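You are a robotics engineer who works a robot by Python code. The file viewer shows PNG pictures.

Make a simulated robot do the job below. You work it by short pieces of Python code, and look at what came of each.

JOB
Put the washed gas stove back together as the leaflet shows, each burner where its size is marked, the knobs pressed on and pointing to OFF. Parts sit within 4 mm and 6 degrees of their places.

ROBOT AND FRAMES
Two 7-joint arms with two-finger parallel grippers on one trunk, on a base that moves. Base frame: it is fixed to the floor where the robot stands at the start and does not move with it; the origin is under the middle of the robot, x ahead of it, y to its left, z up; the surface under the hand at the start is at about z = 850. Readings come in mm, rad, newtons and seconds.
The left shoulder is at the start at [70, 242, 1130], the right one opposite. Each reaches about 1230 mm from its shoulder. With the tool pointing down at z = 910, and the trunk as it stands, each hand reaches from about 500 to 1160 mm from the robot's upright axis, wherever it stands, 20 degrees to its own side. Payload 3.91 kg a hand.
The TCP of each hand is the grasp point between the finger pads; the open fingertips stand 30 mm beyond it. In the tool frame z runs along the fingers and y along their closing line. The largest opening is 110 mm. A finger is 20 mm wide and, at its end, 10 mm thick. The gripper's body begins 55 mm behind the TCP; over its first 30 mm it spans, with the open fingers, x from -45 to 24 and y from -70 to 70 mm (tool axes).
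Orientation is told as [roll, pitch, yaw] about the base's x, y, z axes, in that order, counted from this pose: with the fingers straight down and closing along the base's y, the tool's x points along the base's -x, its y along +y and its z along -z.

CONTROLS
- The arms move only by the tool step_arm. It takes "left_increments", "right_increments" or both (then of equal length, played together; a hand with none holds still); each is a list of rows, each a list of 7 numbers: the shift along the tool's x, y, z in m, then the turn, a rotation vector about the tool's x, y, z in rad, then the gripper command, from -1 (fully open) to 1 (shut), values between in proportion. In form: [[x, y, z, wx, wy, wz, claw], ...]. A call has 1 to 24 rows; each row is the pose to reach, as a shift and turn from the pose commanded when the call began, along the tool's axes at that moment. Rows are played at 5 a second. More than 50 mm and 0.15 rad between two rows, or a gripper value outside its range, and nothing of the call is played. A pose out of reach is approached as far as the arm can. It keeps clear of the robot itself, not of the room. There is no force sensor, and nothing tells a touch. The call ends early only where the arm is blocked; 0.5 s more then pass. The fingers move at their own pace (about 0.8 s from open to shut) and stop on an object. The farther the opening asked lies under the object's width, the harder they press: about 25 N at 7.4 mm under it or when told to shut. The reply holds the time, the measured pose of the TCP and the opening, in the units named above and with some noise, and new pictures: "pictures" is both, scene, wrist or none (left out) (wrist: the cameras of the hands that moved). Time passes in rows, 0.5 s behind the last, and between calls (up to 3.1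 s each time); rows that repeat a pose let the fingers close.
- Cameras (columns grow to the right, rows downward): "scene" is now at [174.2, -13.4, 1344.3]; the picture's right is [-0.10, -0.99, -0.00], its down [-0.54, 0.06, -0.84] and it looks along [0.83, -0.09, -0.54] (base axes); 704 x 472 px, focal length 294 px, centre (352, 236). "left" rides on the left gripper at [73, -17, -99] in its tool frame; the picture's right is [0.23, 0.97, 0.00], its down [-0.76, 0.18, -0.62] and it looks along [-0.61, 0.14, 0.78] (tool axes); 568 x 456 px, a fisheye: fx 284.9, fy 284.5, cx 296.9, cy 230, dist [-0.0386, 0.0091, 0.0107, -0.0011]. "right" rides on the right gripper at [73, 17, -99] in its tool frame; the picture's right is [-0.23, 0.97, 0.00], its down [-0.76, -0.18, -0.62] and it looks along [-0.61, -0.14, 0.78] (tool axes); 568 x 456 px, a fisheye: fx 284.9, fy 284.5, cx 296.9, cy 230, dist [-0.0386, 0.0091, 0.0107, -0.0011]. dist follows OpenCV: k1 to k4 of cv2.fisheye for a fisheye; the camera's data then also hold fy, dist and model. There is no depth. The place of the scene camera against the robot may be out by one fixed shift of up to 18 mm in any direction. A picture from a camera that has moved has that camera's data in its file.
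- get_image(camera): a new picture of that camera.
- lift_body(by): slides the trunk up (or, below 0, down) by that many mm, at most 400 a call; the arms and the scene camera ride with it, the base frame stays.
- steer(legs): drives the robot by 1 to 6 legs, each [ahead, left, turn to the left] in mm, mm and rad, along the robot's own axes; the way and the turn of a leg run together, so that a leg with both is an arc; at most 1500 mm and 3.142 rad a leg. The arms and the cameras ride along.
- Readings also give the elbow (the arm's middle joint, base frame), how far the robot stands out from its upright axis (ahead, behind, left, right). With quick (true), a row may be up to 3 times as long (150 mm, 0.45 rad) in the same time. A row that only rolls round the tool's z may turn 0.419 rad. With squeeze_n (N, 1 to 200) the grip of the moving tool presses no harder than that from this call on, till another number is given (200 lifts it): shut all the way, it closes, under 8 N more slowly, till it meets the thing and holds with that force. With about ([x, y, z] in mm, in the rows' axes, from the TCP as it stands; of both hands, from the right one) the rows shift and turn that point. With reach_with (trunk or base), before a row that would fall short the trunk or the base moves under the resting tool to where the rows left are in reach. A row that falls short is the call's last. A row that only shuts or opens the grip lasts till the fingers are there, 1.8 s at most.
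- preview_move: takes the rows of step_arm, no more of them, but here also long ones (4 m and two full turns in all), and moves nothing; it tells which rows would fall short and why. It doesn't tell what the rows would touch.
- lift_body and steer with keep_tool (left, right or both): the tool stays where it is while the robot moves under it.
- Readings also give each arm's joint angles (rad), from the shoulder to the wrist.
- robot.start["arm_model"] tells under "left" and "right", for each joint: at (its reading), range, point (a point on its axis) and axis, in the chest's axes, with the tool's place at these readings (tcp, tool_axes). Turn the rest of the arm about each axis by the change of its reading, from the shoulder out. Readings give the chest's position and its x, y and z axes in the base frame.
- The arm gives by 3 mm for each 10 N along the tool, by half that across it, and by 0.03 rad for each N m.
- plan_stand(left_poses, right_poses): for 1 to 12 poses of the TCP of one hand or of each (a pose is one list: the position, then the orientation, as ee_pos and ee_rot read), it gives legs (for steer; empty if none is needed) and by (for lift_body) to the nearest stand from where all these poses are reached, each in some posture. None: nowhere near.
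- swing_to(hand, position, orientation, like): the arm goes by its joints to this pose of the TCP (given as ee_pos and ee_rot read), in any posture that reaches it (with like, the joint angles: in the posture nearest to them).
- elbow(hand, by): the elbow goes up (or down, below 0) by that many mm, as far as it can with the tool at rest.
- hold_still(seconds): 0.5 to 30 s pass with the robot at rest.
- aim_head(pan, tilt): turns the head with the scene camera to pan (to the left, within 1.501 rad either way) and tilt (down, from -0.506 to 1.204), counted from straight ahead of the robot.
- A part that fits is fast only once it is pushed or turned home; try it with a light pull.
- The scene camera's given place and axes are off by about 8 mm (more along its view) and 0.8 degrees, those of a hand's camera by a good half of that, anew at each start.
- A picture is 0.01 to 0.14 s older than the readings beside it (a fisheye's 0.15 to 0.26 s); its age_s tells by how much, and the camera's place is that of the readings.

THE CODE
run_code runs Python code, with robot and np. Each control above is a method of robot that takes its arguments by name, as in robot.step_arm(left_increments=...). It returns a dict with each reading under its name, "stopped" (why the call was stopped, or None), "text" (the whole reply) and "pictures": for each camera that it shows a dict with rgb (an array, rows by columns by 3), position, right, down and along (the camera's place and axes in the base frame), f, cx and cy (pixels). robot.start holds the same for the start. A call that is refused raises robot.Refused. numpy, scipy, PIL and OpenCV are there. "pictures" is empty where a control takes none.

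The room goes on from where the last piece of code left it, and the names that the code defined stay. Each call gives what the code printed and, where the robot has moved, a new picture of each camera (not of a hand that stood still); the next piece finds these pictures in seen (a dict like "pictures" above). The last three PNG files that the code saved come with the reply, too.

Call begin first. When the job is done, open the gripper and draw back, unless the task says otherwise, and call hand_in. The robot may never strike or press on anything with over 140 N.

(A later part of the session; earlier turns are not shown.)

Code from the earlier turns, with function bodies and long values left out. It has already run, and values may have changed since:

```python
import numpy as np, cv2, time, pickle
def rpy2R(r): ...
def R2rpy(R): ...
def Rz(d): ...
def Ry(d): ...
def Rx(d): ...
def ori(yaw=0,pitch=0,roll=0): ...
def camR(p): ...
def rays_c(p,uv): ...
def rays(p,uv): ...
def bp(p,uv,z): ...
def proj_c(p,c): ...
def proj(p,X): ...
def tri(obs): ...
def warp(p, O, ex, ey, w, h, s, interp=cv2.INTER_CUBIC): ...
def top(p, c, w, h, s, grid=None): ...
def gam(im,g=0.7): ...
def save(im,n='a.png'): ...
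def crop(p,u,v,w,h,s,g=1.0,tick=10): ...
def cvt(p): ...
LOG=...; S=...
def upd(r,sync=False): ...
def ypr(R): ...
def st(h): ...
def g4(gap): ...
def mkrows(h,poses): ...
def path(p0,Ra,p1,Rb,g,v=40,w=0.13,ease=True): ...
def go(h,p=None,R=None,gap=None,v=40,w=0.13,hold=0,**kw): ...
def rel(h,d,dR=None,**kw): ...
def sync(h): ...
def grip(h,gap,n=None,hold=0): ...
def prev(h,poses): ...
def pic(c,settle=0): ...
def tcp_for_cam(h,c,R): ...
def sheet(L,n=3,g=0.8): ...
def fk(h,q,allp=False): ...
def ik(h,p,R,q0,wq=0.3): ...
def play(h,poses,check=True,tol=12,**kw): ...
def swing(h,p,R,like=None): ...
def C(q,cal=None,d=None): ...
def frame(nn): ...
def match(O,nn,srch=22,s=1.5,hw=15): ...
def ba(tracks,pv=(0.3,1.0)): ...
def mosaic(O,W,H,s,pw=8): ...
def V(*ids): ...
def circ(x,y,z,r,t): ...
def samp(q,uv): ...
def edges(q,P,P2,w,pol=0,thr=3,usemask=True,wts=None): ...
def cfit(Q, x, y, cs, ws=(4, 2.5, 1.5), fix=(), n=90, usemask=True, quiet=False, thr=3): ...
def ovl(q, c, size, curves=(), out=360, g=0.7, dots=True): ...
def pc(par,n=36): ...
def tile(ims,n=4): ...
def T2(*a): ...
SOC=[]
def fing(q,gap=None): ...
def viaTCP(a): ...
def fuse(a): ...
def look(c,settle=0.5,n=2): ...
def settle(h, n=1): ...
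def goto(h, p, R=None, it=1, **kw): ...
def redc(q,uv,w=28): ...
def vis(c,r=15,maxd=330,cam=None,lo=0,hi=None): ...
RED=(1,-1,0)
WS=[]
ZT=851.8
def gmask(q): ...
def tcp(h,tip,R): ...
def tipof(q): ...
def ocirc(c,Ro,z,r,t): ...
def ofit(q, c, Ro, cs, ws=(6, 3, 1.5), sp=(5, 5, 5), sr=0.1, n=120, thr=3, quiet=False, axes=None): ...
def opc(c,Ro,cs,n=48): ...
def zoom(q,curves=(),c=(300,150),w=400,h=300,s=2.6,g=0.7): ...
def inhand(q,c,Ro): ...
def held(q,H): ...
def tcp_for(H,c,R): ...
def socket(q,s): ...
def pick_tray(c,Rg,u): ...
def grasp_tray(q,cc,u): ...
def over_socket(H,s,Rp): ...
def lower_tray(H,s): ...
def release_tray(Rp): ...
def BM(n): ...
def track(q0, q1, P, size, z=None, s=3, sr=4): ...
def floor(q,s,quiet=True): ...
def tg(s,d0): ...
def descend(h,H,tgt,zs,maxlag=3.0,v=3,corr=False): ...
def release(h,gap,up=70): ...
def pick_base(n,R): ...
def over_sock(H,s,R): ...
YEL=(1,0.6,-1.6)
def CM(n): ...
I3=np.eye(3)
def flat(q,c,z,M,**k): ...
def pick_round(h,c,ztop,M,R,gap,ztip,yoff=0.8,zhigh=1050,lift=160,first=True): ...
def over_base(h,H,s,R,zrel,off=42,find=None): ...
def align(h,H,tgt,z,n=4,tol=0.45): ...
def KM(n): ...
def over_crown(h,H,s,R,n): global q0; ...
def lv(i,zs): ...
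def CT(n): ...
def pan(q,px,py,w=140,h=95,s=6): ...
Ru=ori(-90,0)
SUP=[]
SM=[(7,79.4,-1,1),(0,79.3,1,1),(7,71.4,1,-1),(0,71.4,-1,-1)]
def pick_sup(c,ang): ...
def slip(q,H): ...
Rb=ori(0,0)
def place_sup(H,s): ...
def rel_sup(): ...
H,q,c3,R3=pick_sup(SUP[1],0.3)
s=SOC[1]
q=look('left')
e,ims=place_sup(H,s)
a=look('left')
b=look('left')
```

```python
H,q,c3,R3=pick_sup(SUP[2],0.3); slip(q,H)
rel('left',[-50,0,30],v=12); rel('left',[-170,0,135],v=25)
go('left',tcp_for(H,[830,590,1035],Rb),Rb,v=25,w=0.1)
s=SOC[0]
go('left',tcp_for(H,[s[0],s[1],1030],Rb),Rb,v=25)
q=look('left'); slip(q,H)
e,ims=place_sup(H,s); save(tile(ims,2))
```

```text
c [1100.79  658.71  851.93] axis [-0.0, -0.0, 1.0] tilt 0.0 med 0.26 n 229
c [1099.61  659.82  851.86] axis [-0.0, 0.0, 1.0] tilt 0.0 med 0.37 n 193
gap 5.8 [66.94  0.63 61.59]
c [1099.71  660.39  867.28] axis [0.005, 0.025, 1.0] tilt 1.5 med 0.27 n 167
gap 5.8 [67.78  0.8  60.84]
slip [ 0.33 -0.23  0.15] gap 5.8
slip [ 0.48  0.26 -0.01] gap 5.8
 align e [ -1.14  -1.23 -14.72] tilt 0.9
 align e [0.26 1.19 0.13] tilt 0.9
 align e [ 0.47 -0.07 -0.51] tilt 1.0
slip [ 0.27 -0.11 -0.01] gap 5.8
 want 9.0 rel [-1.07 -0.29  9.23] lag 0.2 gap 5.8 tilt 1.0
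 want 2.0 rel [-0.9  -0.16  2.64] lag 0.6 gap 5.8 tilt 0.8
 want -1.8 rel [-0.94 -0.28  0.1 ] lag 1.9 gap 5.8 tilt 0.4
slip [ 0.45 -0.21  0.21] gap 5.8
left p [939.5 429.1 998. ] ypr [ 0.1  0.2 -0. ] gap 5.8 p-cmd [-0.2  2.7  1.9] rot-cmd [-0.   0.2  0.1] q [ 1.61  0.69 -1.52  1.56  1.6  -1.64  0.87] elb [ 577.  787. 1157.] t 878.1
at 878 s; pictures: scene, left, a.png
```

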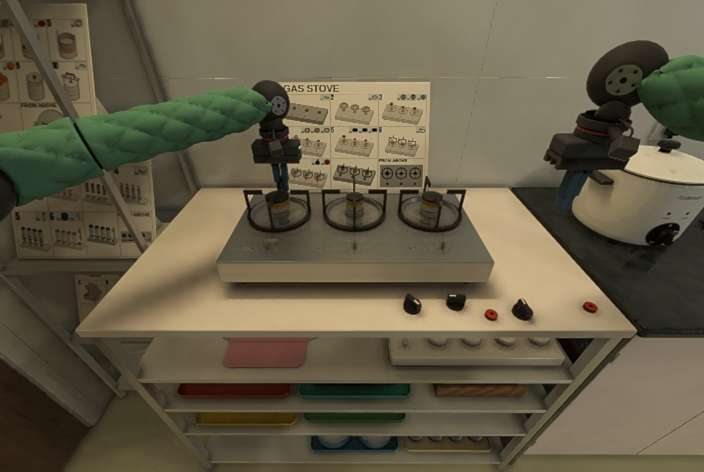

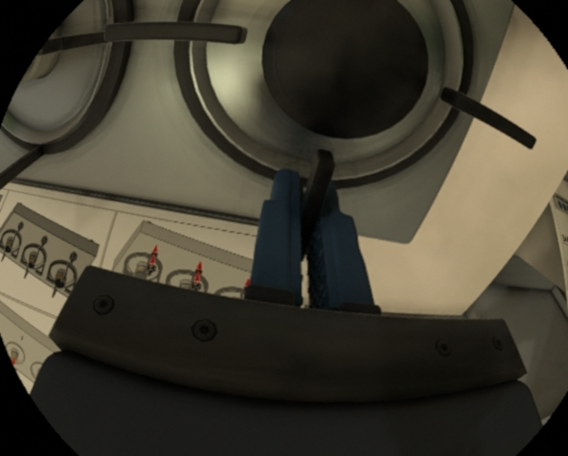

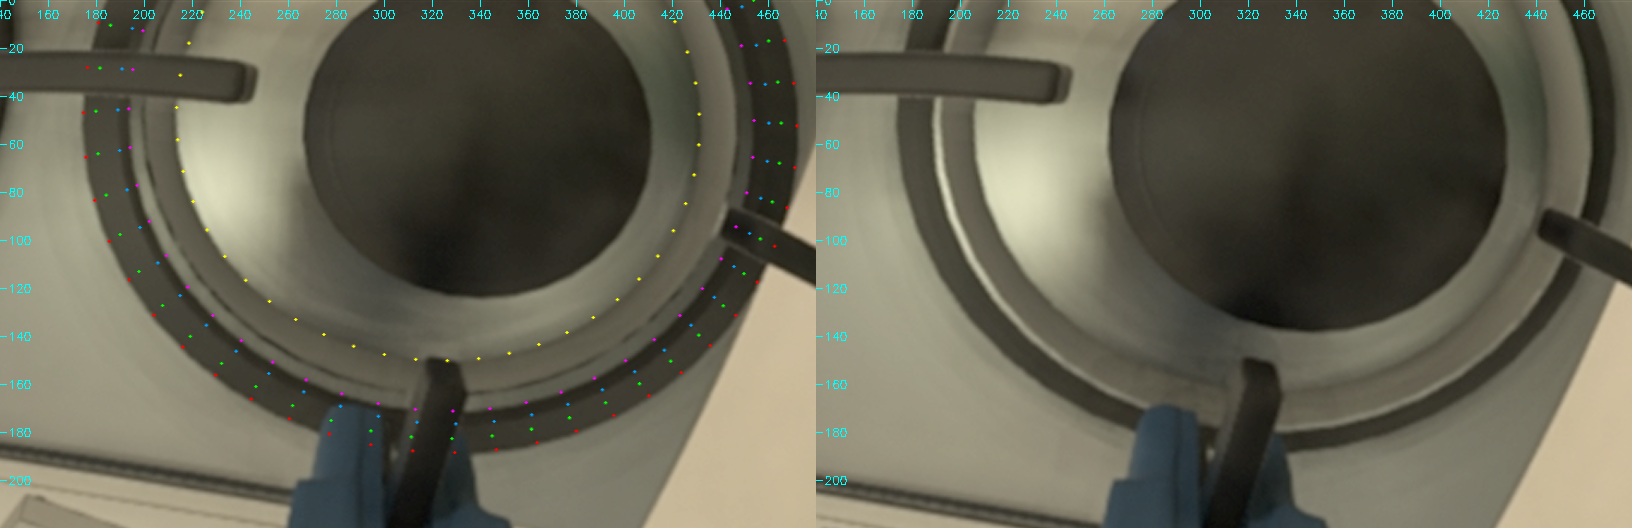

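```python
rel_sup()
go('left',[850,429,1110],ori(0,0),gap=110); a=look('left'); ofit(a,[s[0],s[1],936.5],I3,SM[:3],sp=(3,3,3),sr=0.03,ws=(3,1.5),n=180)
i0=gam(top(a,[s[0],s[1],1005.5],200,200,3,20))
go('left',[700,680,1110],ori(0,0))
REF=[None]*3; STEM=[None]*3; ims=[]
Rv=ori(0,0)
go('right',[790,0,1080],Rv,gap=110)
for i in(2,1,0):
    y=SOC[i][1]
    go('right',[806,y-17,1060],Rv); REF[i]=look('right',n=4)
    im=top(REF[i],[735,y,956],16,16,20).astype(float); m=np.clip((im@np.array(YEL))/im.sum(2)-0.25,0,0.3); yy,xx=np.mgrid[:320,:320]
    STEM[i]=np.array([735-((m*yy).sum()/m.sum()-160)/20,y-((m*xx).sum()/m.sum()-160)/20]); print(i,STEM[i],REF[i]['position'],'r',np.sqrt((m>0.15).sum()/np.pi)/20)
    ims.append(gam(top(REF[i],[745,y+30,936.5],130,66,4.5,20)))
go('right',[720,-100,1080],Rv)
save(np.hstack([i0,np.vstack([cv2.resize(m_,(394,200)) for m_ in ims])]))
```

```text
c [873.03 428.26 937.73] axis [0.005, 0.008, 1.0] tilt 0.5 med 0.12 n 169
2 [736.29  48.45] [ 730.98   46.45 1163.56] r 2.558523560448419
1 [734.79 238.62] [ 729.57  237.12 1163.11] r 2.5449578403432698
0 [734.56 429.06] [ 729.48  425.13 1165.27] r 2.61162498958085
at 900 s; pictures: scene, right, left, a.png
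```

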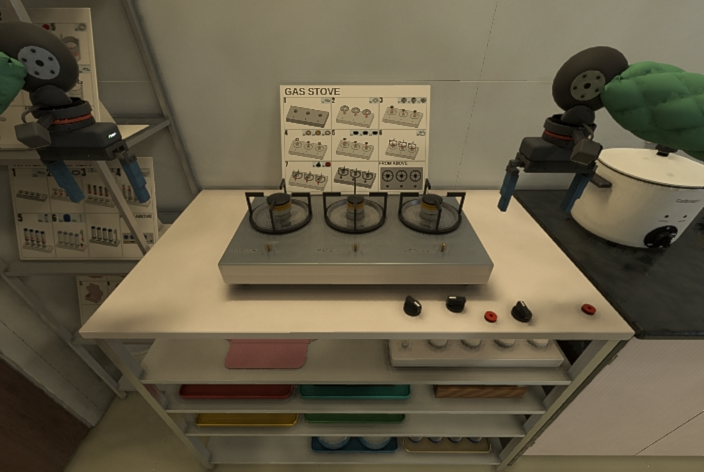

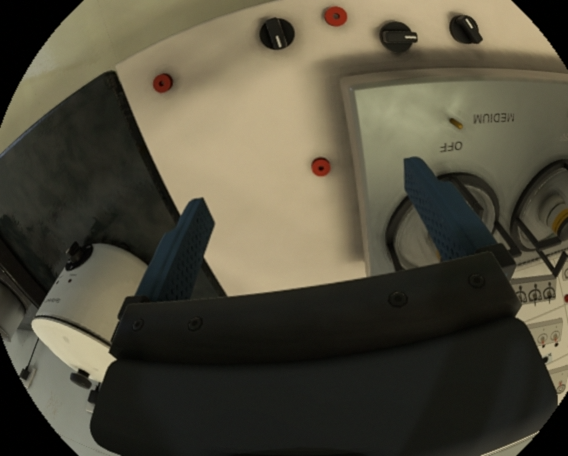

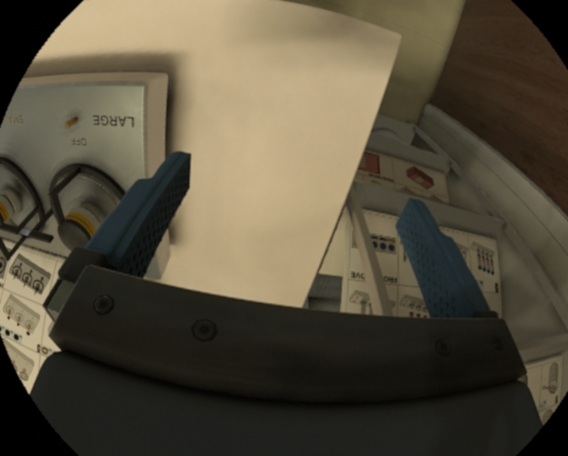

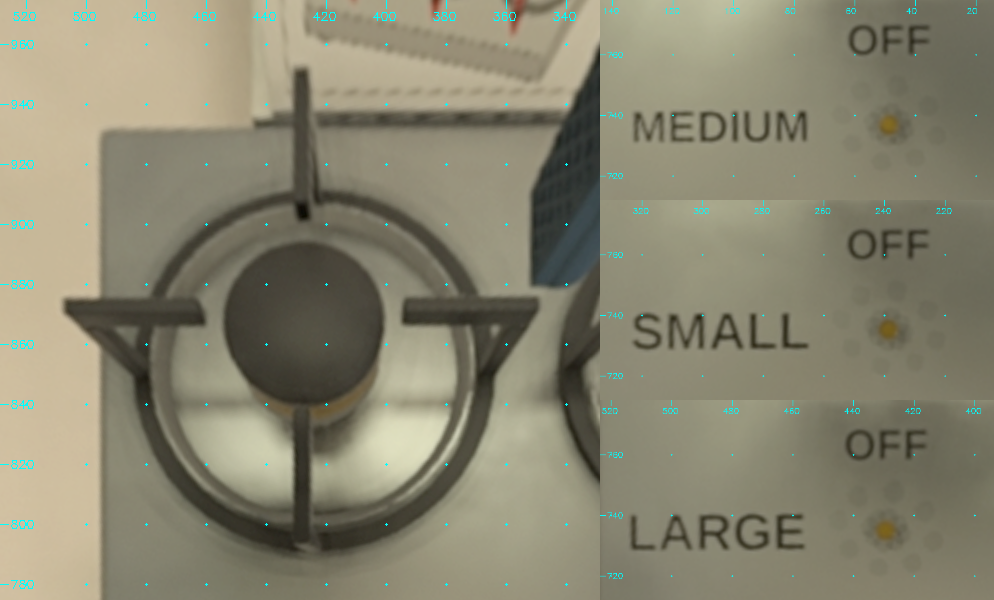

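```python
A=[];B=[]
for a in LOG[1:]:
    if a['cam']=='scene': continue
    q=C(a)
    for i in range(3):
        P=np.array([STEM[i][0],STEM[i][1]+55,936.5]); d=P-q['position']
        if np.linalg.norm(d)>260 or d@q['along']<80: continue
        uv=proj(q,P+np.array([[x,y,0] for x in(-12,12) for y in(-35,0,35)])).astype(int)
        if uv.min()<0 or uv[:,0].max()>567 or uv[:,1].max()>455 or not gmask(q)[uv[:,1],uv[:,0]].all(): continue
        sh,mx=track(REF[i],q,P,(62,18))
        if mx>0.7:
            g=d[:2]/-d[2]-(P-REF[i]['position'])[:2]/(REF[i]['position'][2]-P[2]); A.append((g,i,a['cam'])); B.append(sh)
B=np.array(B)
for cam in('right','left'):
    m=np.array([a[2]==cam for a in A]); G=np.array([a[0] for a in A])[m]; I_=np.array([a[1] for a in A])[m]
    M=np.zeros((2*m.sum(),7)); M[:,0]=G.ravel()
    for k,i in enumerate(I_): M[2*k,1+2*i]=1; M[2*k+1,2+2*i]=1
    sol=np.linalg.lstsq(M,B[m].ravel(),rcond=None)[0]; print(cam,m.sum(),'dz',sol[0].round(2),sol[1:],'res',(M@sol-B[m].ravel()).std())
WM=[(0,11.7,-1,-1,RED),(-8.4,11.5,1,-1,RED),(0,3.4,0,1)]
Rw=ori(0,-15)
H,i1=pick_round('right',WS[1][:2],860.4,WM,Rw,40,855.3,yoff=0.4,zhigh=1030,lift=130); st('right'); save(i1)
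```

```text
right 12 dz 0.68 [-0.54 -1.96  0.13  0.28 -0.57  0.2 ] res 0.685528645831152
left 5 dz -1.15 [-0.26 -0.6   0.5   0.09  0.    0.  ] res 0.28832068278209144
c [622.3  -37.07 860.34] axis [-0.0, 0.0, 1.0] tilt 0.0 med 0.05 n 232
c [622.29 -38.38 860.47] axis [0.0, 0.0, 1.0] tilt 0.0 med 0.09 n 232
c [623.21 -38.42 860.57] axis [-0.0, 0.0, 1.0] tilt 0.0 med 0.14 n 186
gap 21.7 [-1.89  0.26 21.76] tip z 853.9
c [622.12 -36.75 991.83] axis [-0.01, 0.0, 1.0] tilt 0.6 med 0.07 n 186
gap 21.7 [-1.69  0.32 21.35]
right p [ 614.8  -36.2 1012.3] ypr [ -0.  -15.   -0.1] gap 21.7 p-cmd [0.1 0.9 0.3] rot-cmd [-0.1 -0.  -0.1] q [ 1.45  1.18 -1.31  2.46  1.4  -1.62  1.26] elb [ 378. -502. 1129.] t 913.4
at 913 s; pictures: scene, right, a.png
```

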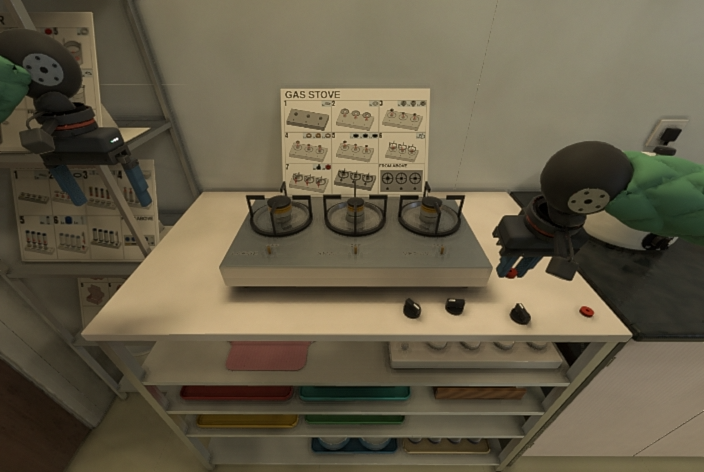

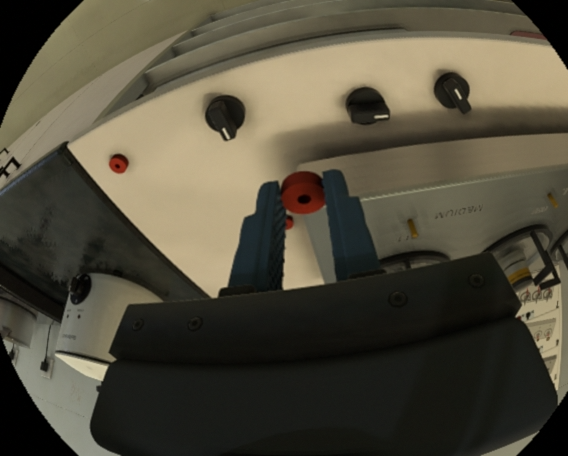

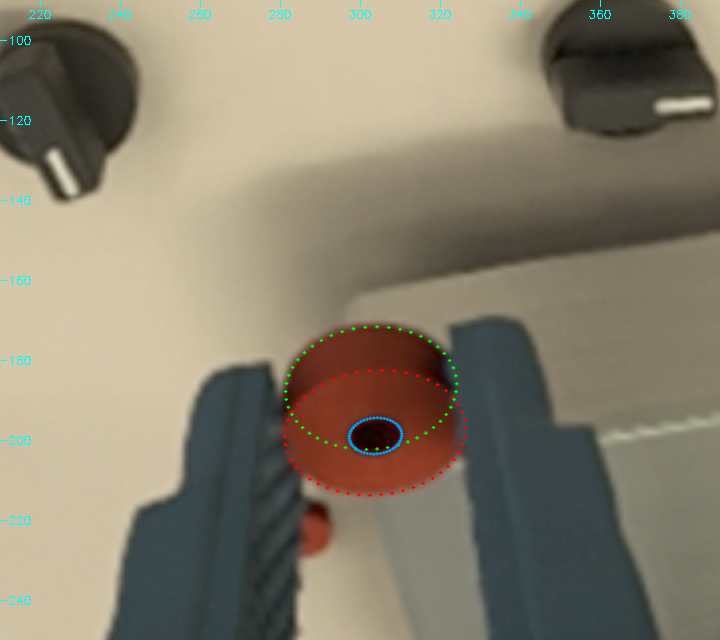

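```python
ZS=956.5
def stem_t(i):
    def f(q):
        P=np.array([STEM[i][0],STEM[i][1]+66,936.5]); sh,mx=track(REF[i],q,P,(40,18))
        assert mx>0.6, mx
        return np.r_[STEM[i]+sh,ZS]
    return f
def stemcurves(t): return [circ(t[0],t[1],z,2.8,np.linspace(0,6.28,16)) for z in(936.5,955.5)]
def over_stem(H,i,R,zrel):
    go('right',tcp_for(H,[690,S['right']['cp'][1],1010],R),R,v=25)
    go('right',tcp_for(H,[700,STEM[i][1],1010],R),R,v=30)
    go('right',tcp_for(H,[*STEM[i],ZS+zrel+12],R),R,v=12)
    q,c,Ro,t_=align('right',H,stem_t(i),zrel,n=6,tol=0.35); st('right')
    return q,c,Ro,t_
i=0
q,c,Ro,t_=over_stem(H,i,Rw,11.4)
i1=zoom(q,opc(c,Ro,WM)+stemcurves(t_),c=(305,175),w=120,h=120,s=6)
go('left',[700,640,1040],ori(-90,-45),gap=110); go('left',[722,540,985],ori(-90,-45),v=20); a=look('left'); st('left')
save(tile([i1,ovl(a,[*STEM[i],956],50,stemcurves(t_),out=720)],2))
```

```text
align e [  0.03   0.19 -13.6 ] tilt 0.3
 align e [-0.3   0.34 -0.17] tilt 0.3
 align e [0.51 0.29 0.45] tilt 0.3
 align e [ 0.48 -0.   -0.35] tilt 0.3
 align e [ 0.5  -0.09 -0.3 ] tilt 0.3
 align e [-0.29  0.03 -0.08] tilt 0.3
right p [727.8 428.1 988.8] ypr [ -0.3 -15.    0.2] gap 21.6 p-cmd [-0.  -1.1  2.2] rot-cmd [ 0.2  0.  -0.2] q [ 1.53  0.18 -1.47  1.84  1.29 -1.68  1.64] elb [ 677.  -74. 1132.] t 927.0
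left p [722.5 541.8 984. ] ypr [-90.  -44.7   0.3] gap 109.8 p-cmd [ 0.5  1.8 -1. ] rot-cmd [ 0.3 -0.2  0.2] q [ 1.36  1.29 -1.38  2.04  2.13 -1.08 -0.99] elb [ 321.  977. 1122.] t 933.2
at 933 s; pictures: scene, right, left, a.png
```

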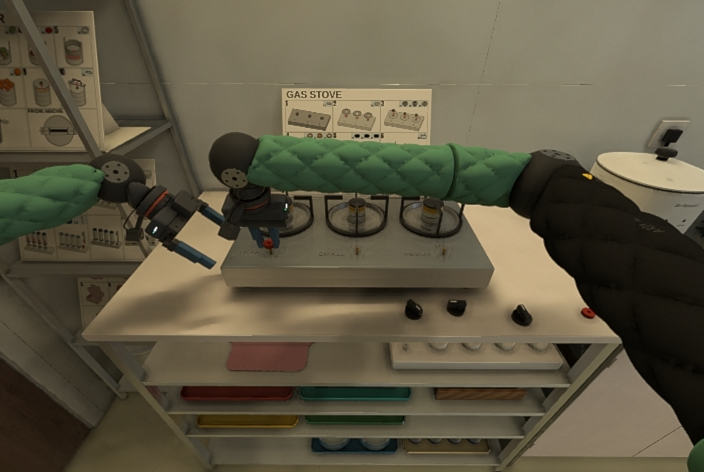

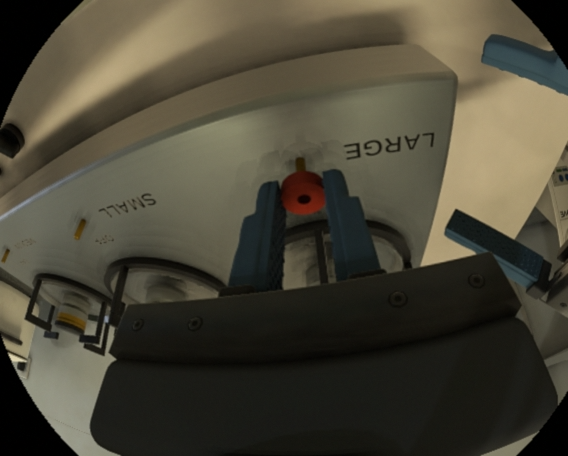

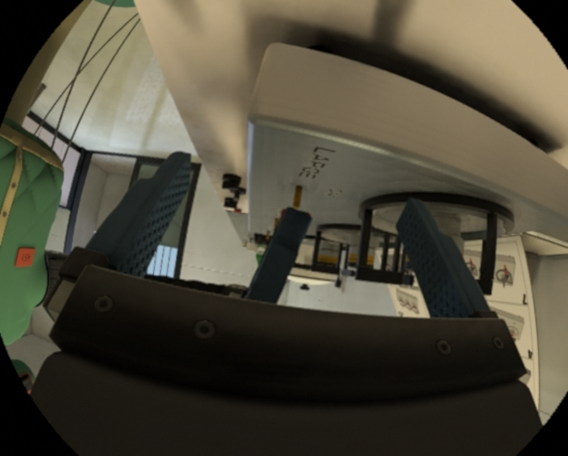

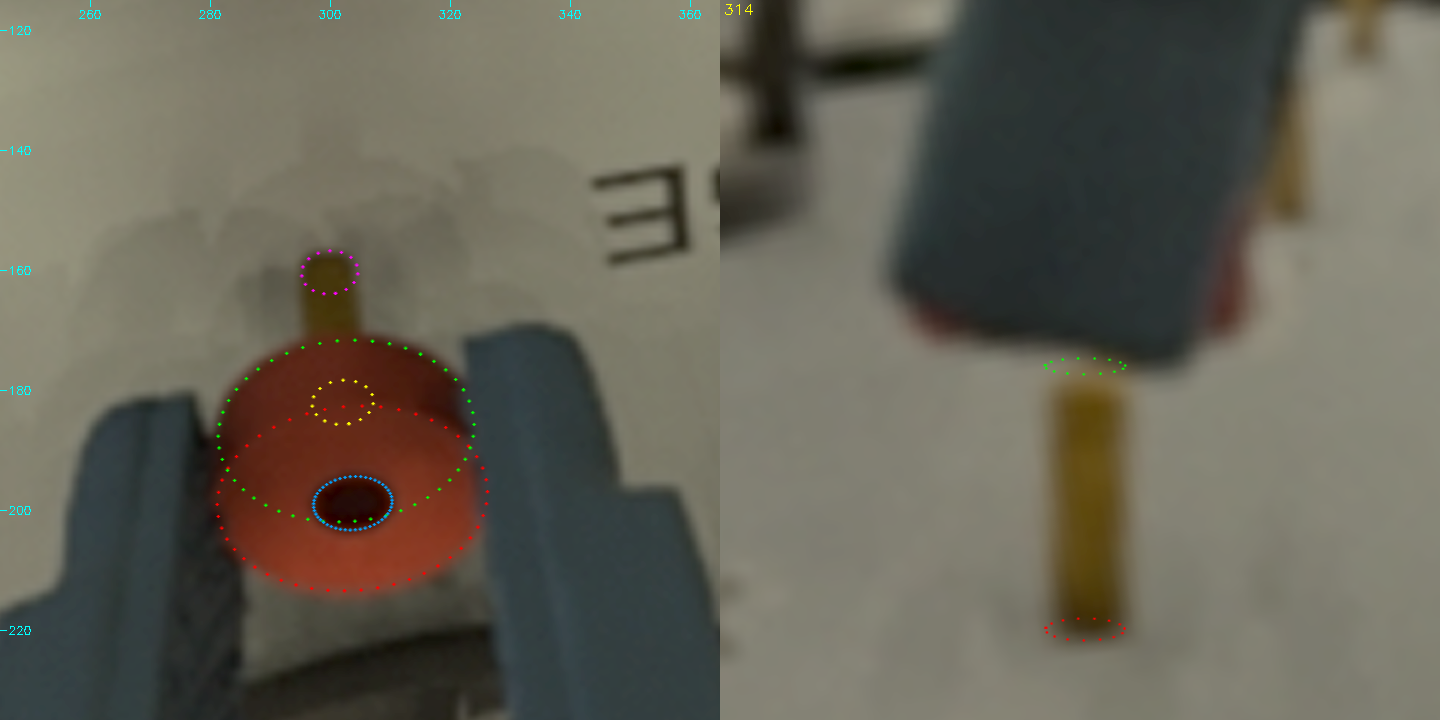

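```python
rel('right',[-0.6,0,0])
q,e,lag=descend('right',H,stem_t(i),[5,1,-7,-11,-13],maxlag=2.8)
c3,R3=ofit(q,*held(q,H),WM,sp=(2,2,1),sr=0.03,ws=(3,1.5)); print(inhand(q,c3,R3)[0],H[0])
a=look('left'); save(tile([zoom(q,c=(305,175),w=120,h=120,s=5),ovl(a,[*STEM[i],950],50,out=600)],2))
```

```text
want 5.0 rel [-0.21 -0.17  5.07] lag 0.1 gap 21.7 tilt 0.3
 want 1.0 rel [0.79 0.22 0.27] lag -0.7 gap 21.7 tilt 0.2
 want -7.0 rel [ 0.34  0.4  -7.49] lag -0.5 gap 21.7 tilt 0.2
 want -11.0 rel [  0.82   0.51 -10.93] lag 0.1 gap 21.7 tilt 0.3
 want -13.0 rel [  0.85   0.5  -10.96] lag 2.0 gap 21.7 tilt 0.2
c [733.76 429.49 946.97] axis [-0.034, 0.002, 0.999] tilt 1.9 med 0.22 n 161
[-0.71  0.4  19.96] [-1.89  0.26 21.76]
at 942 s; pictures: scene, right, a.png
```

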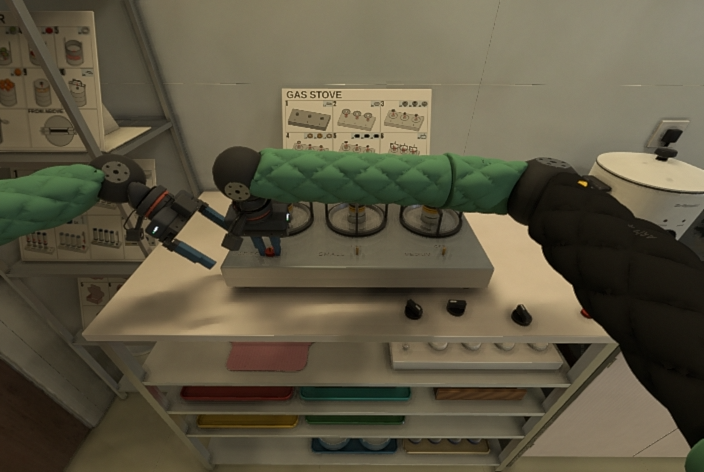

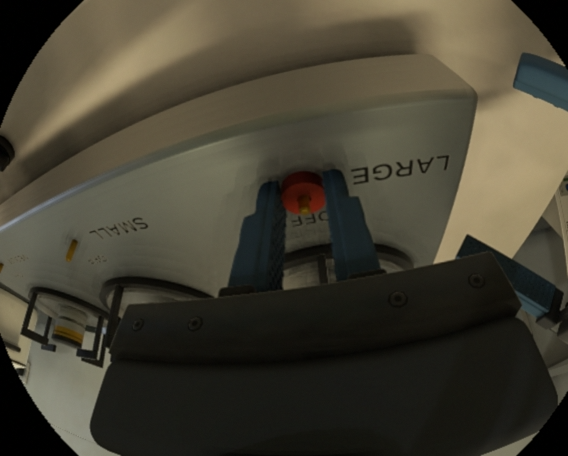

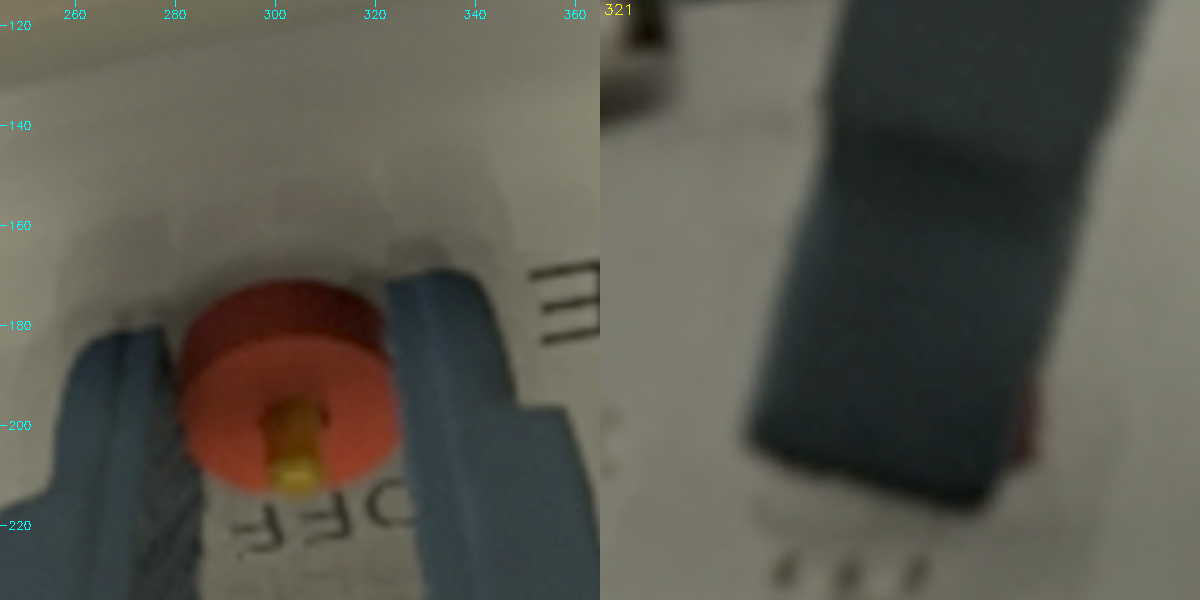

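```python
def rel_w():
    rel('right',[0,0,1.5]); grip('right',38,hold=2); rel('right',[-3,0,25],v=8); rel('right',[-25,0,40],v=20)
rel_w()
a=look('left'); i0=ovl(a,[*STEM[0],946],50,out=600)
go('left',[700,640,1040],ori(-90,-45),v=20)
H,i1=pick_round('right',WS[0][:2],860.4,WM,Rw,40,855.6,yoff=0.4,zhigh=1030,lift=130)
i=1; q,c,Ro,t_=over_stem(H,i,Rw,11.0)
save(tile([i0,zoom(q,opc(c,Ro,WM)+stemcurves(t_),c=(305,175),w=120,h=120,s=5)],2))
```

```text
c [ 642.13 -250.57  860.32] axis [0.0, -0.0, 1.0] tilt 0.0 med 0.07 n 233
c [ 643.46 -250.03  860.47] axis [0.0, 0.0, 1.0] tilt 0.0 med 0.08 n 232
c [ 642.01 -249.93  860.44] axis [0.0, 0.0, 1.0] tilt 0.0 med 0.09 n 195
gap 22.9 [-0.88  0.32 23.21] tip z 855.4
c [ 642.03 -248.81  991.35] axis [0.009, 0.002, 1.0] tilt 0.5 med 0.11 n 195
gap 22.9 [-1.03  0.32 23.38]
 align e [ -0.06   0.77 -12.86] tilt 0.2
 align e [ 1.01  0.22 -0.54] tilt 0.2
 align e [-0.4   0.15  0.16] tilt 0.2
 align e [-0.42  0.15  0.16] tilt 0.2
 align e [-0.42  0.16  0.16] tilt 0.2
 align e [-0.43  0.15  0.16] tilt 0.2
right p [728.2 237.5 989.1] ypr [  0.  -15.1  -0. ] gap 22.9 p-cmd [ 0.4 -1.6  0.3] rot-cmd [ 0.  -0.1  0. ] q [ 1.46  0.53 -1.4   2.09  1.27 -1.71  1.51] elb [ 622. -257. 1103.] t 979.1
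at 979 s; pictures: scene, right, left, a.png
```

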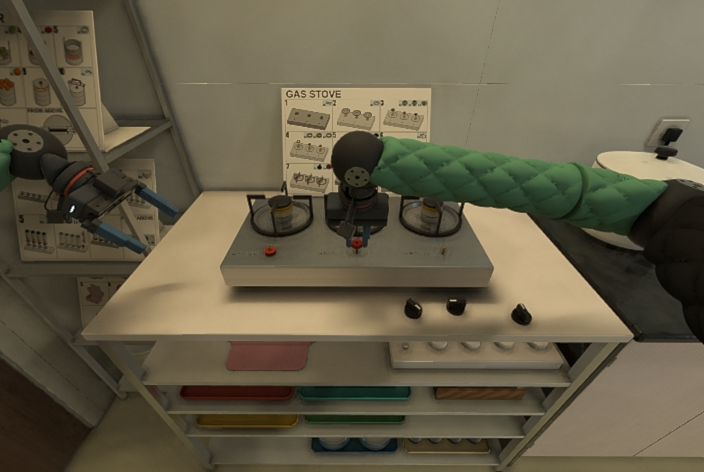

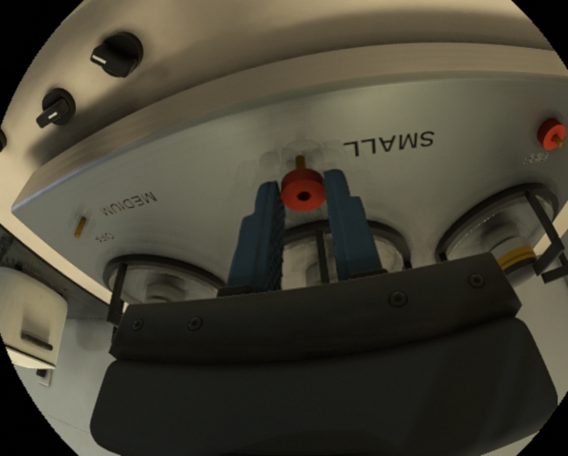

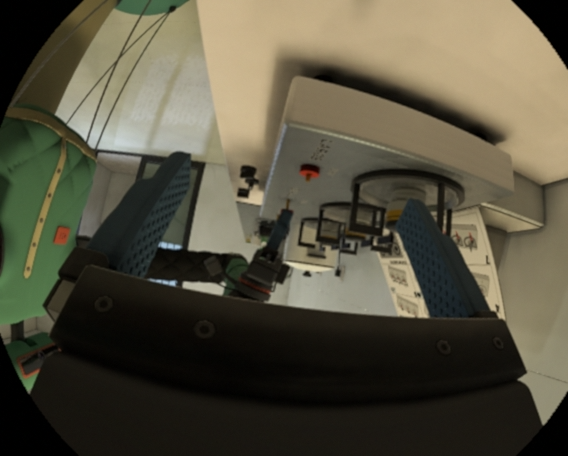

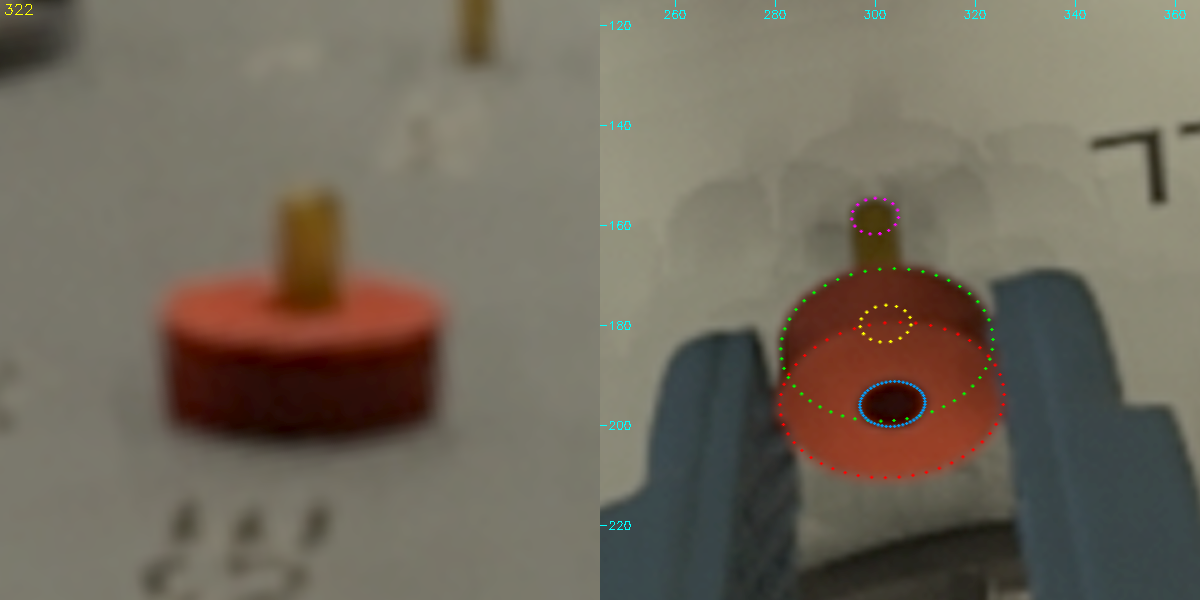

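```python
q,e,lag=descend('right',H,stem_t(i),[5,0,-9,-12.5],maxlag=2.8)
assert e[2]<-9.5
i0=zoom(q,c=(305,175),w=120,h=120,s=5)
rel_w()
Rw2=ori(90,-15)
go('right',[700,-110,1040],ori(45,-15),gap=40)
H,i1=pick_round('right',WS[2][:2]-[0,0],860.4,WM,Rw2,40,855.6,yoff=0.4,zhigh=1050,lift=130)
go('right',[700,-100,1020],Rw,v=25)
i=2; q,c,Ro,t_=over_stem(H,i,Rw,11.0)
save(tile([i0,zoom(q,opc(c,Ro,WM)+stemcurves(t_),c=(305,175),w=120,h=120,s=5)],2))
```

```text
want 5.0 rel [0.18 0.54 4.71] lag -0.3 gap 22.9 tilt 0.2
 want 0.0 rel [-0.87 -0.27  0.66] lag 0.7 gap 22.9 tilt 0.2
 want -9.0 rel [ 0.27  0.16 -9.29] lag -0.3 gap 22.9 tilt 0.2
 want -12.5 rel [  0.05  -0.15 -10.68] lag 1.8 gap 22.9 tilt 0.3
c [804.08 -90.25 860.39] axis [-0.0, -0.0, 1.0] tilt 0.0 med 0.07 n 232
c [803.32 -89.52 860.64] axis [-0.0, -0.0, 1.0] tilt 0.0 med 0.15 n 232
c [803.92 -90.34 860.62] axis [-0.0, -0.0, 1.0] tilt 0.0 med 0.15 n 193
gap 22.5 [-1.37  0.15 23.18] tip z 855.4
c [803.28 -89.38 989.78] axis [-0.002, -0.013, 1.0] tilt 0.8 med 0.10 n 190
gap 22.5 [-1.02  0.21 22.65]
 align e [ -0.23   0.6  -12.73] tilt 0.2
 align e [-0.94  0.8  -0.03] tilt 0.3
 align e [ 0.38 -0.11 -0.25] tilt 0.3
 align e [0.27 0.03 0.  ] tilt 0.3
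right p [728.4  47.4 989.3] ypr [  0.1 -15.2   0. ] gap 22.5 p-cmd [-0.1 -1.6  0.6] rot-cmd [ 0.  -0.2  0.1] q [ 1.45  0.91 -1.35  2.21  1.32 -1.63  1.27] elb [ 499. -419. 1105.] t 1018.3
at 1018 s; pictures: scene, right, a.png
```

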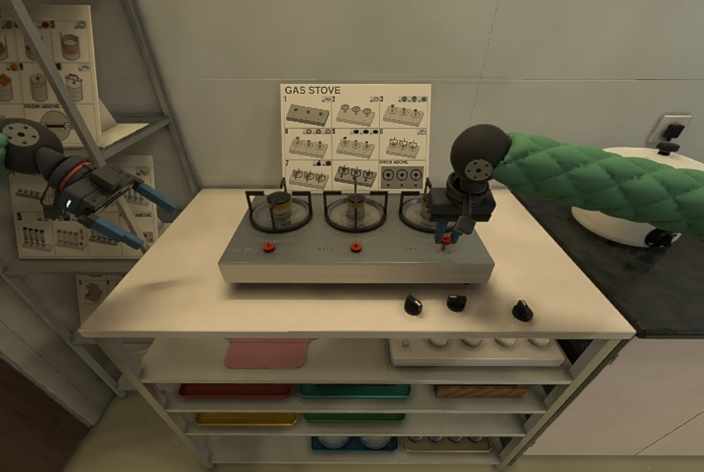

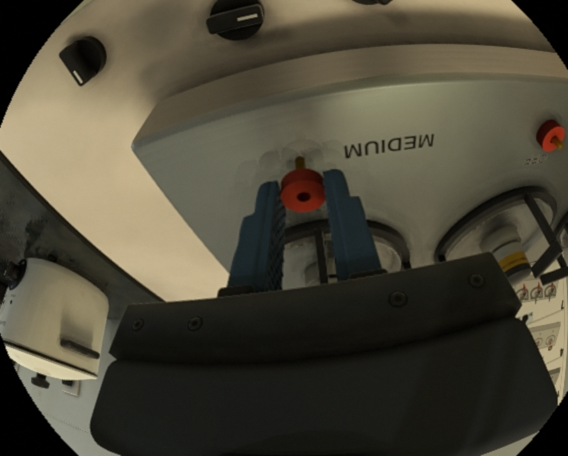

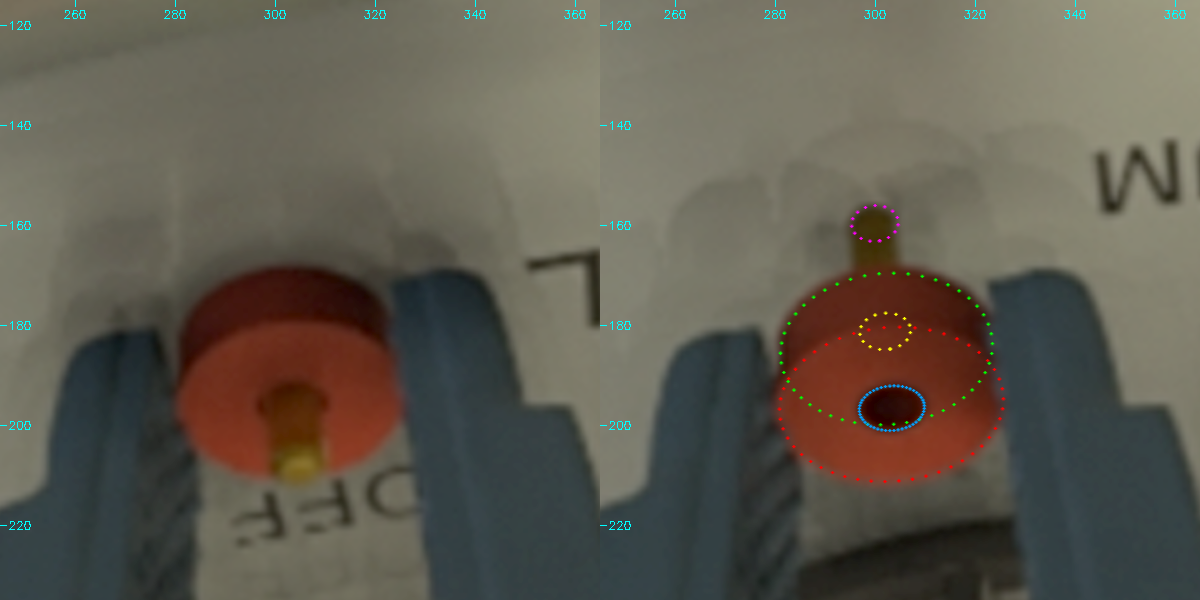

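```python
q,e,lag=descend('right',H,stem_t(i),[5,0,-9,-12.5],maxlag=2.8)
assert e[2]<-9.5
rel_w()
K0=[(631,-105.5),(647,30),(646,118)]
KV=[]
go('right',[690,-110,1020],ori(0,0),gap=110)
for k in K0:
    go('right',[k[0]+50,k[1]-17,1000],ori(0,0)); KV.append(look('right'))
save(tile([gam(top(q,[k[0],k[1],880],70,70,8,10),0.6) for q,k in zip(KV,K0)],3))
```

```text
want 5.0 rel [ 0.18 -0.14  4.88] lag -0.1 gap 22.5 tilt 0.3
 want 0.0 rel [ 0.46 -0.27 -0.68] lag -0.7 gap 22.5 tilt 0.2
 want -9.0 rel [ 0.18 -0.59 -8.81] lag 0.2 gap 22.5 tilt 0.3
 want -12.5 rel [ -0.73  -0.69 -11.01] lag 1.5 gap 22.5 tilt 0.2
at 1037 s; pictures: scene, right, a.png
```

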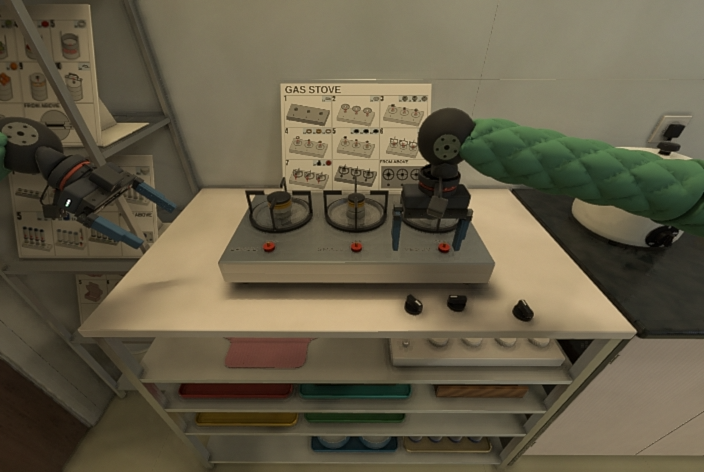

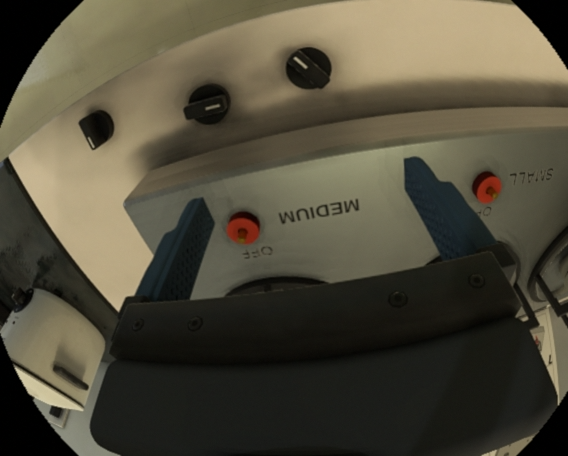

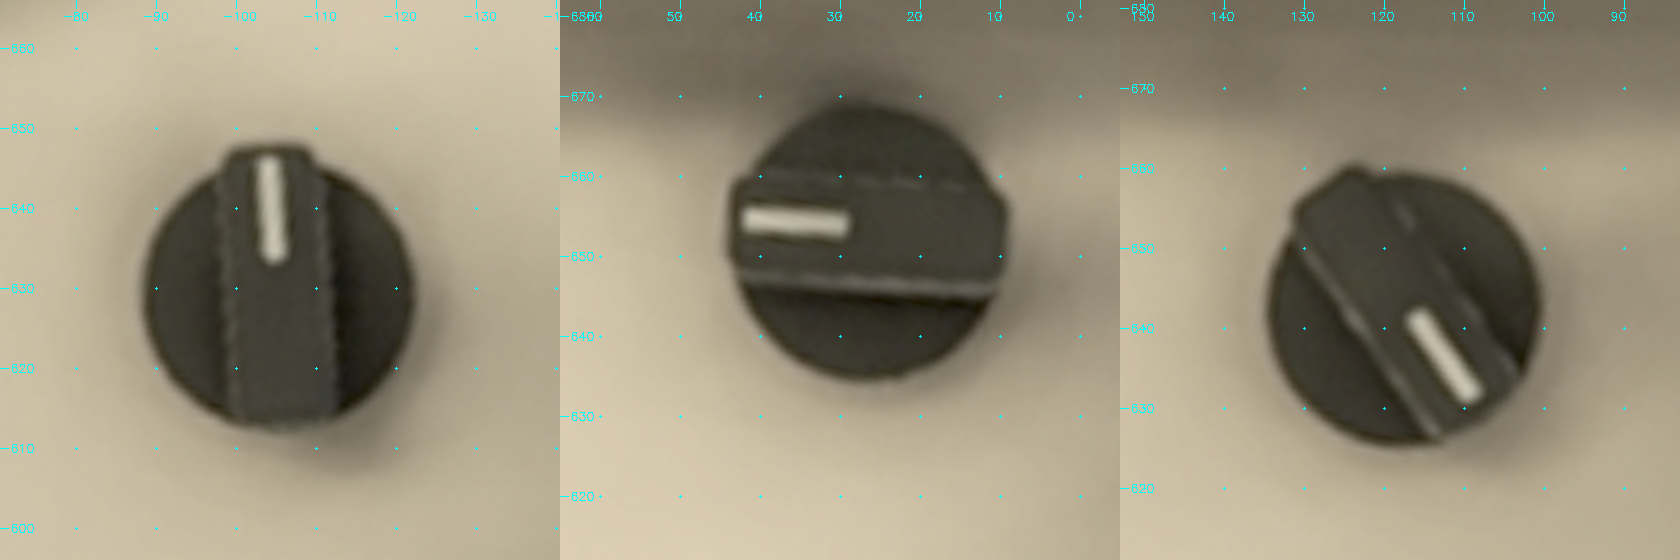

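```python
def mark(q,c,z,size=44):
    s=10; im=top(q,[c[0],c[1],z],size,size,s).astype(float).mean(2); n_=int(size*s)
    yy,xx=np.mgrid[:n_,:n_]; X=c[0]-(yy-n_/2)/s; Y=c[1]-(xx-n_/2)/s
    rr=np.hypot(X-c[0],Y-c[1]); dark=np.median(im[rr<12]); b=(im>dark+0.45*(im[rr<12].max()-dark)).astype(np.uint8)
    n,lab,stt,cen=cv2.connectedComponentsWithStats(b)
    k=min([j for j in range(1,n) if 1500<stt[j,4]<8000],key=lambda j:np.hypot(*(cen[j]-n_/2)))
    m=lab==k; P=np.stack([X[m],Y[m]],1); mu=P.mean(0); w,v=np.linalg.eigh(np.cov(P.T)); d=v[:,1]*np.sign(v[:,1]@(mu-c[:2]))
    return mu,np.degrees(np.arctan2(d[1],d[0])),np.sqrt(12*w)
obs=[]
for q in [KV[0]]+V(27,33,65,55):
    mu,an,sz=mark(q,np.array([630.5,-105]),880); obs.append((q,proj(q,[*mu,880]))); print(q['id'],mu,an,sz)
print(tri(obs)[0])
pk=cfit([KV[0]]+V(27,33,52,55,65),630.5,-105,[(862,18.5,-1,1),(852,18.5,1,1)])
```

```text
351 [ 639.96 -104.39] 3.884845691178565 [ 2.44 12.32]
27 [ 639.16 -104.57] 3.3966604234575715 [ 2.47 12.41]
33 [ 639.5  -103.49] 3.3234914055223013 [ 2.43 12.37]
65 [ 638.55 -104.74] 3.4712856496733107 [ 2.24 12.41]
55 [ 638.14 -104.7 ] 3.810826814855004 [ 2.3 12.5]
[ 639.43 -104.16  878.84]
xy [ 630.37 -104.48] z,r [[861.56, 18.98], [851.44, 18.46]] med 0.24 n 439
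at 1037 s; pictures: none, as the robot has not moved
```

```python
NM=[(9.8,18.8,-1,1),(0,18.6,1,1)]
def pick_knob(c,ang,yaw=None,zhigh=1020):
    h='right'; R=ori(ang if yaw is None else yaw,0)
    go(h,[c[0],c[1],zhigh],R,gap=44); go(h,[c[0],c[1],950],R,v=20)
    q=look(h); cc=flat(q,c,ZT,NM); mu,an,sz=mark(q,cc,879); print('mark',mu-cc[:2],an); assert np.linalg.norm(cc[:2]-c[:2])<3.5
    dR=Rz(((an-ang+180)%360-180))@R@q['tR'].T
    rel(h,np.array([cc[0],cc[1],886])-tipof(q),dR,v=15)
    q=look(h); cc=flat(q,cc,ZT,NM); grip(h,24)
    rel(h,np.array([cc[0],cc[1],863.5])-R[:,1]*0.3-tipof(q),v=6)
    grip(h,0,hold=3)
    q=look(h); c2=flat(q,cc,ZT,NM); H=inhand(q,c2,I3); print('gap',q['gap'],H[0],'tip z',tipof(q)[2].round(1),ypr(q['tR']))
    rel(h,[0,0,20],v=6); rel(h,[0,0,110],v=25)
    q=look(h); c3,R3=ofit(q,*held(q,H),NM,sp=(2,2,0.3),sr=0.003,ws=(3,1.5)); print('gap',q['gap'],inhand(q,c3,R3)[0])
    return H,zoom(q,opc(c3,R3,NM),c=(305,175),w=120,h=120,s=5)
H,i1=pick_knob(np.array([630.4,-104.5]),3.6)
Rn=ori(0.2,0); i=2
def over_stem_k(H,i,R):
    go('right',tcp_for(H,[690,S['right']['cp'][1],990],R),R,v=25)
    go('right',tcp_for(H,[700,STEM[i][1],990],R),R,v=30)
    go('right',tcp_for(H,[*STEM[i],ZS+14],R),R,v=12)
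    q,c,Ro,t_=align('right',H,stem_t(i),2.5,n=5,tol=0.4); st('right')
    return q,c,Ro,t_
q,c,Ro,t_=over_stem_k(H,i,Rn)
Ro_=ori(-90,-45)
go('left',[700,450,1060],Ro_,v=30); go('left',[715,STEM[i][1]+135,1060],Ro_,v=30); go('left',[715,STEM[i][1]+125,1000],Ro_,v=15); a=look('left'); st('left')
save(tile([i1,zoom(q,opc(c,Ro,NM)+stemcurves(t_),c=(305,175),w=120,h=120,s=5),ovl(a,[*STEM[i],956],60,out=600)],3))
```

```text
c [ 630.34 -104.36  851.78] axis [-0.0, 0.0, 1.0] tilt 0.0 med 0.07 n 102
mark [8.78 0.67] 3.4851243168475547
c [ 630.51 -104.26  851.89] axis [-0.0, 0.0, 1.0] tilt 0.0 med 0.12 n 102
c [ 630.57 -104.51  851.81] axis [0.0, -0.0, 1.0] tilt 0.0 med 0.07 n 47
gap 12.0 [-0.57  0.28 40.12] tip z 863.7 [3.69 0.2  0.06]
c [ 629.71 -104.11  982.38] axis [-0.001, -0.0, 1.0] tilt 0.1 med 0.06 n 47
gap 12.0 [-0.67  0.24 40.12]
 align e [ -0.45   0.87 -12.01] tilt 0.2
 align e [-0.49 -0.15  0.61] tilt 0.2
 align e [-0.51 -0.15  0.61] tilt 0.2
 align e [ 0.78  0.2  -0.94] tilt 0.2
 align e [-0.36  0.07 -0.27] tilt 0.2
right p [ 736.4   47.7 1000.1] ypr [0.2 0.1 0.2] gap 11.9 p-cmd [ 1.1 -0.9  1.3] rot-cmd [0.2 0.1 0. ] q [ 1.48  0.86 -1.34  2.08  1.59 -1.73  1.21] elb [ 519. -400. 1109.] t 1060.2
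left p [716.4 174.1 995.9] ypr [-90.  -44.6   0.3] gap 109.8 p-cmd [ 1.4  0.6 -4.1] rot-cmd [ 0.4 -0.2  0.2] q [ 1.54  0.71 -1.54  2.09  1.73 -0.83 -0.26] elb [ 571.  791. 1129.] t 1068.3
at 1068 s; pictures: scene, right, left, a.png
```

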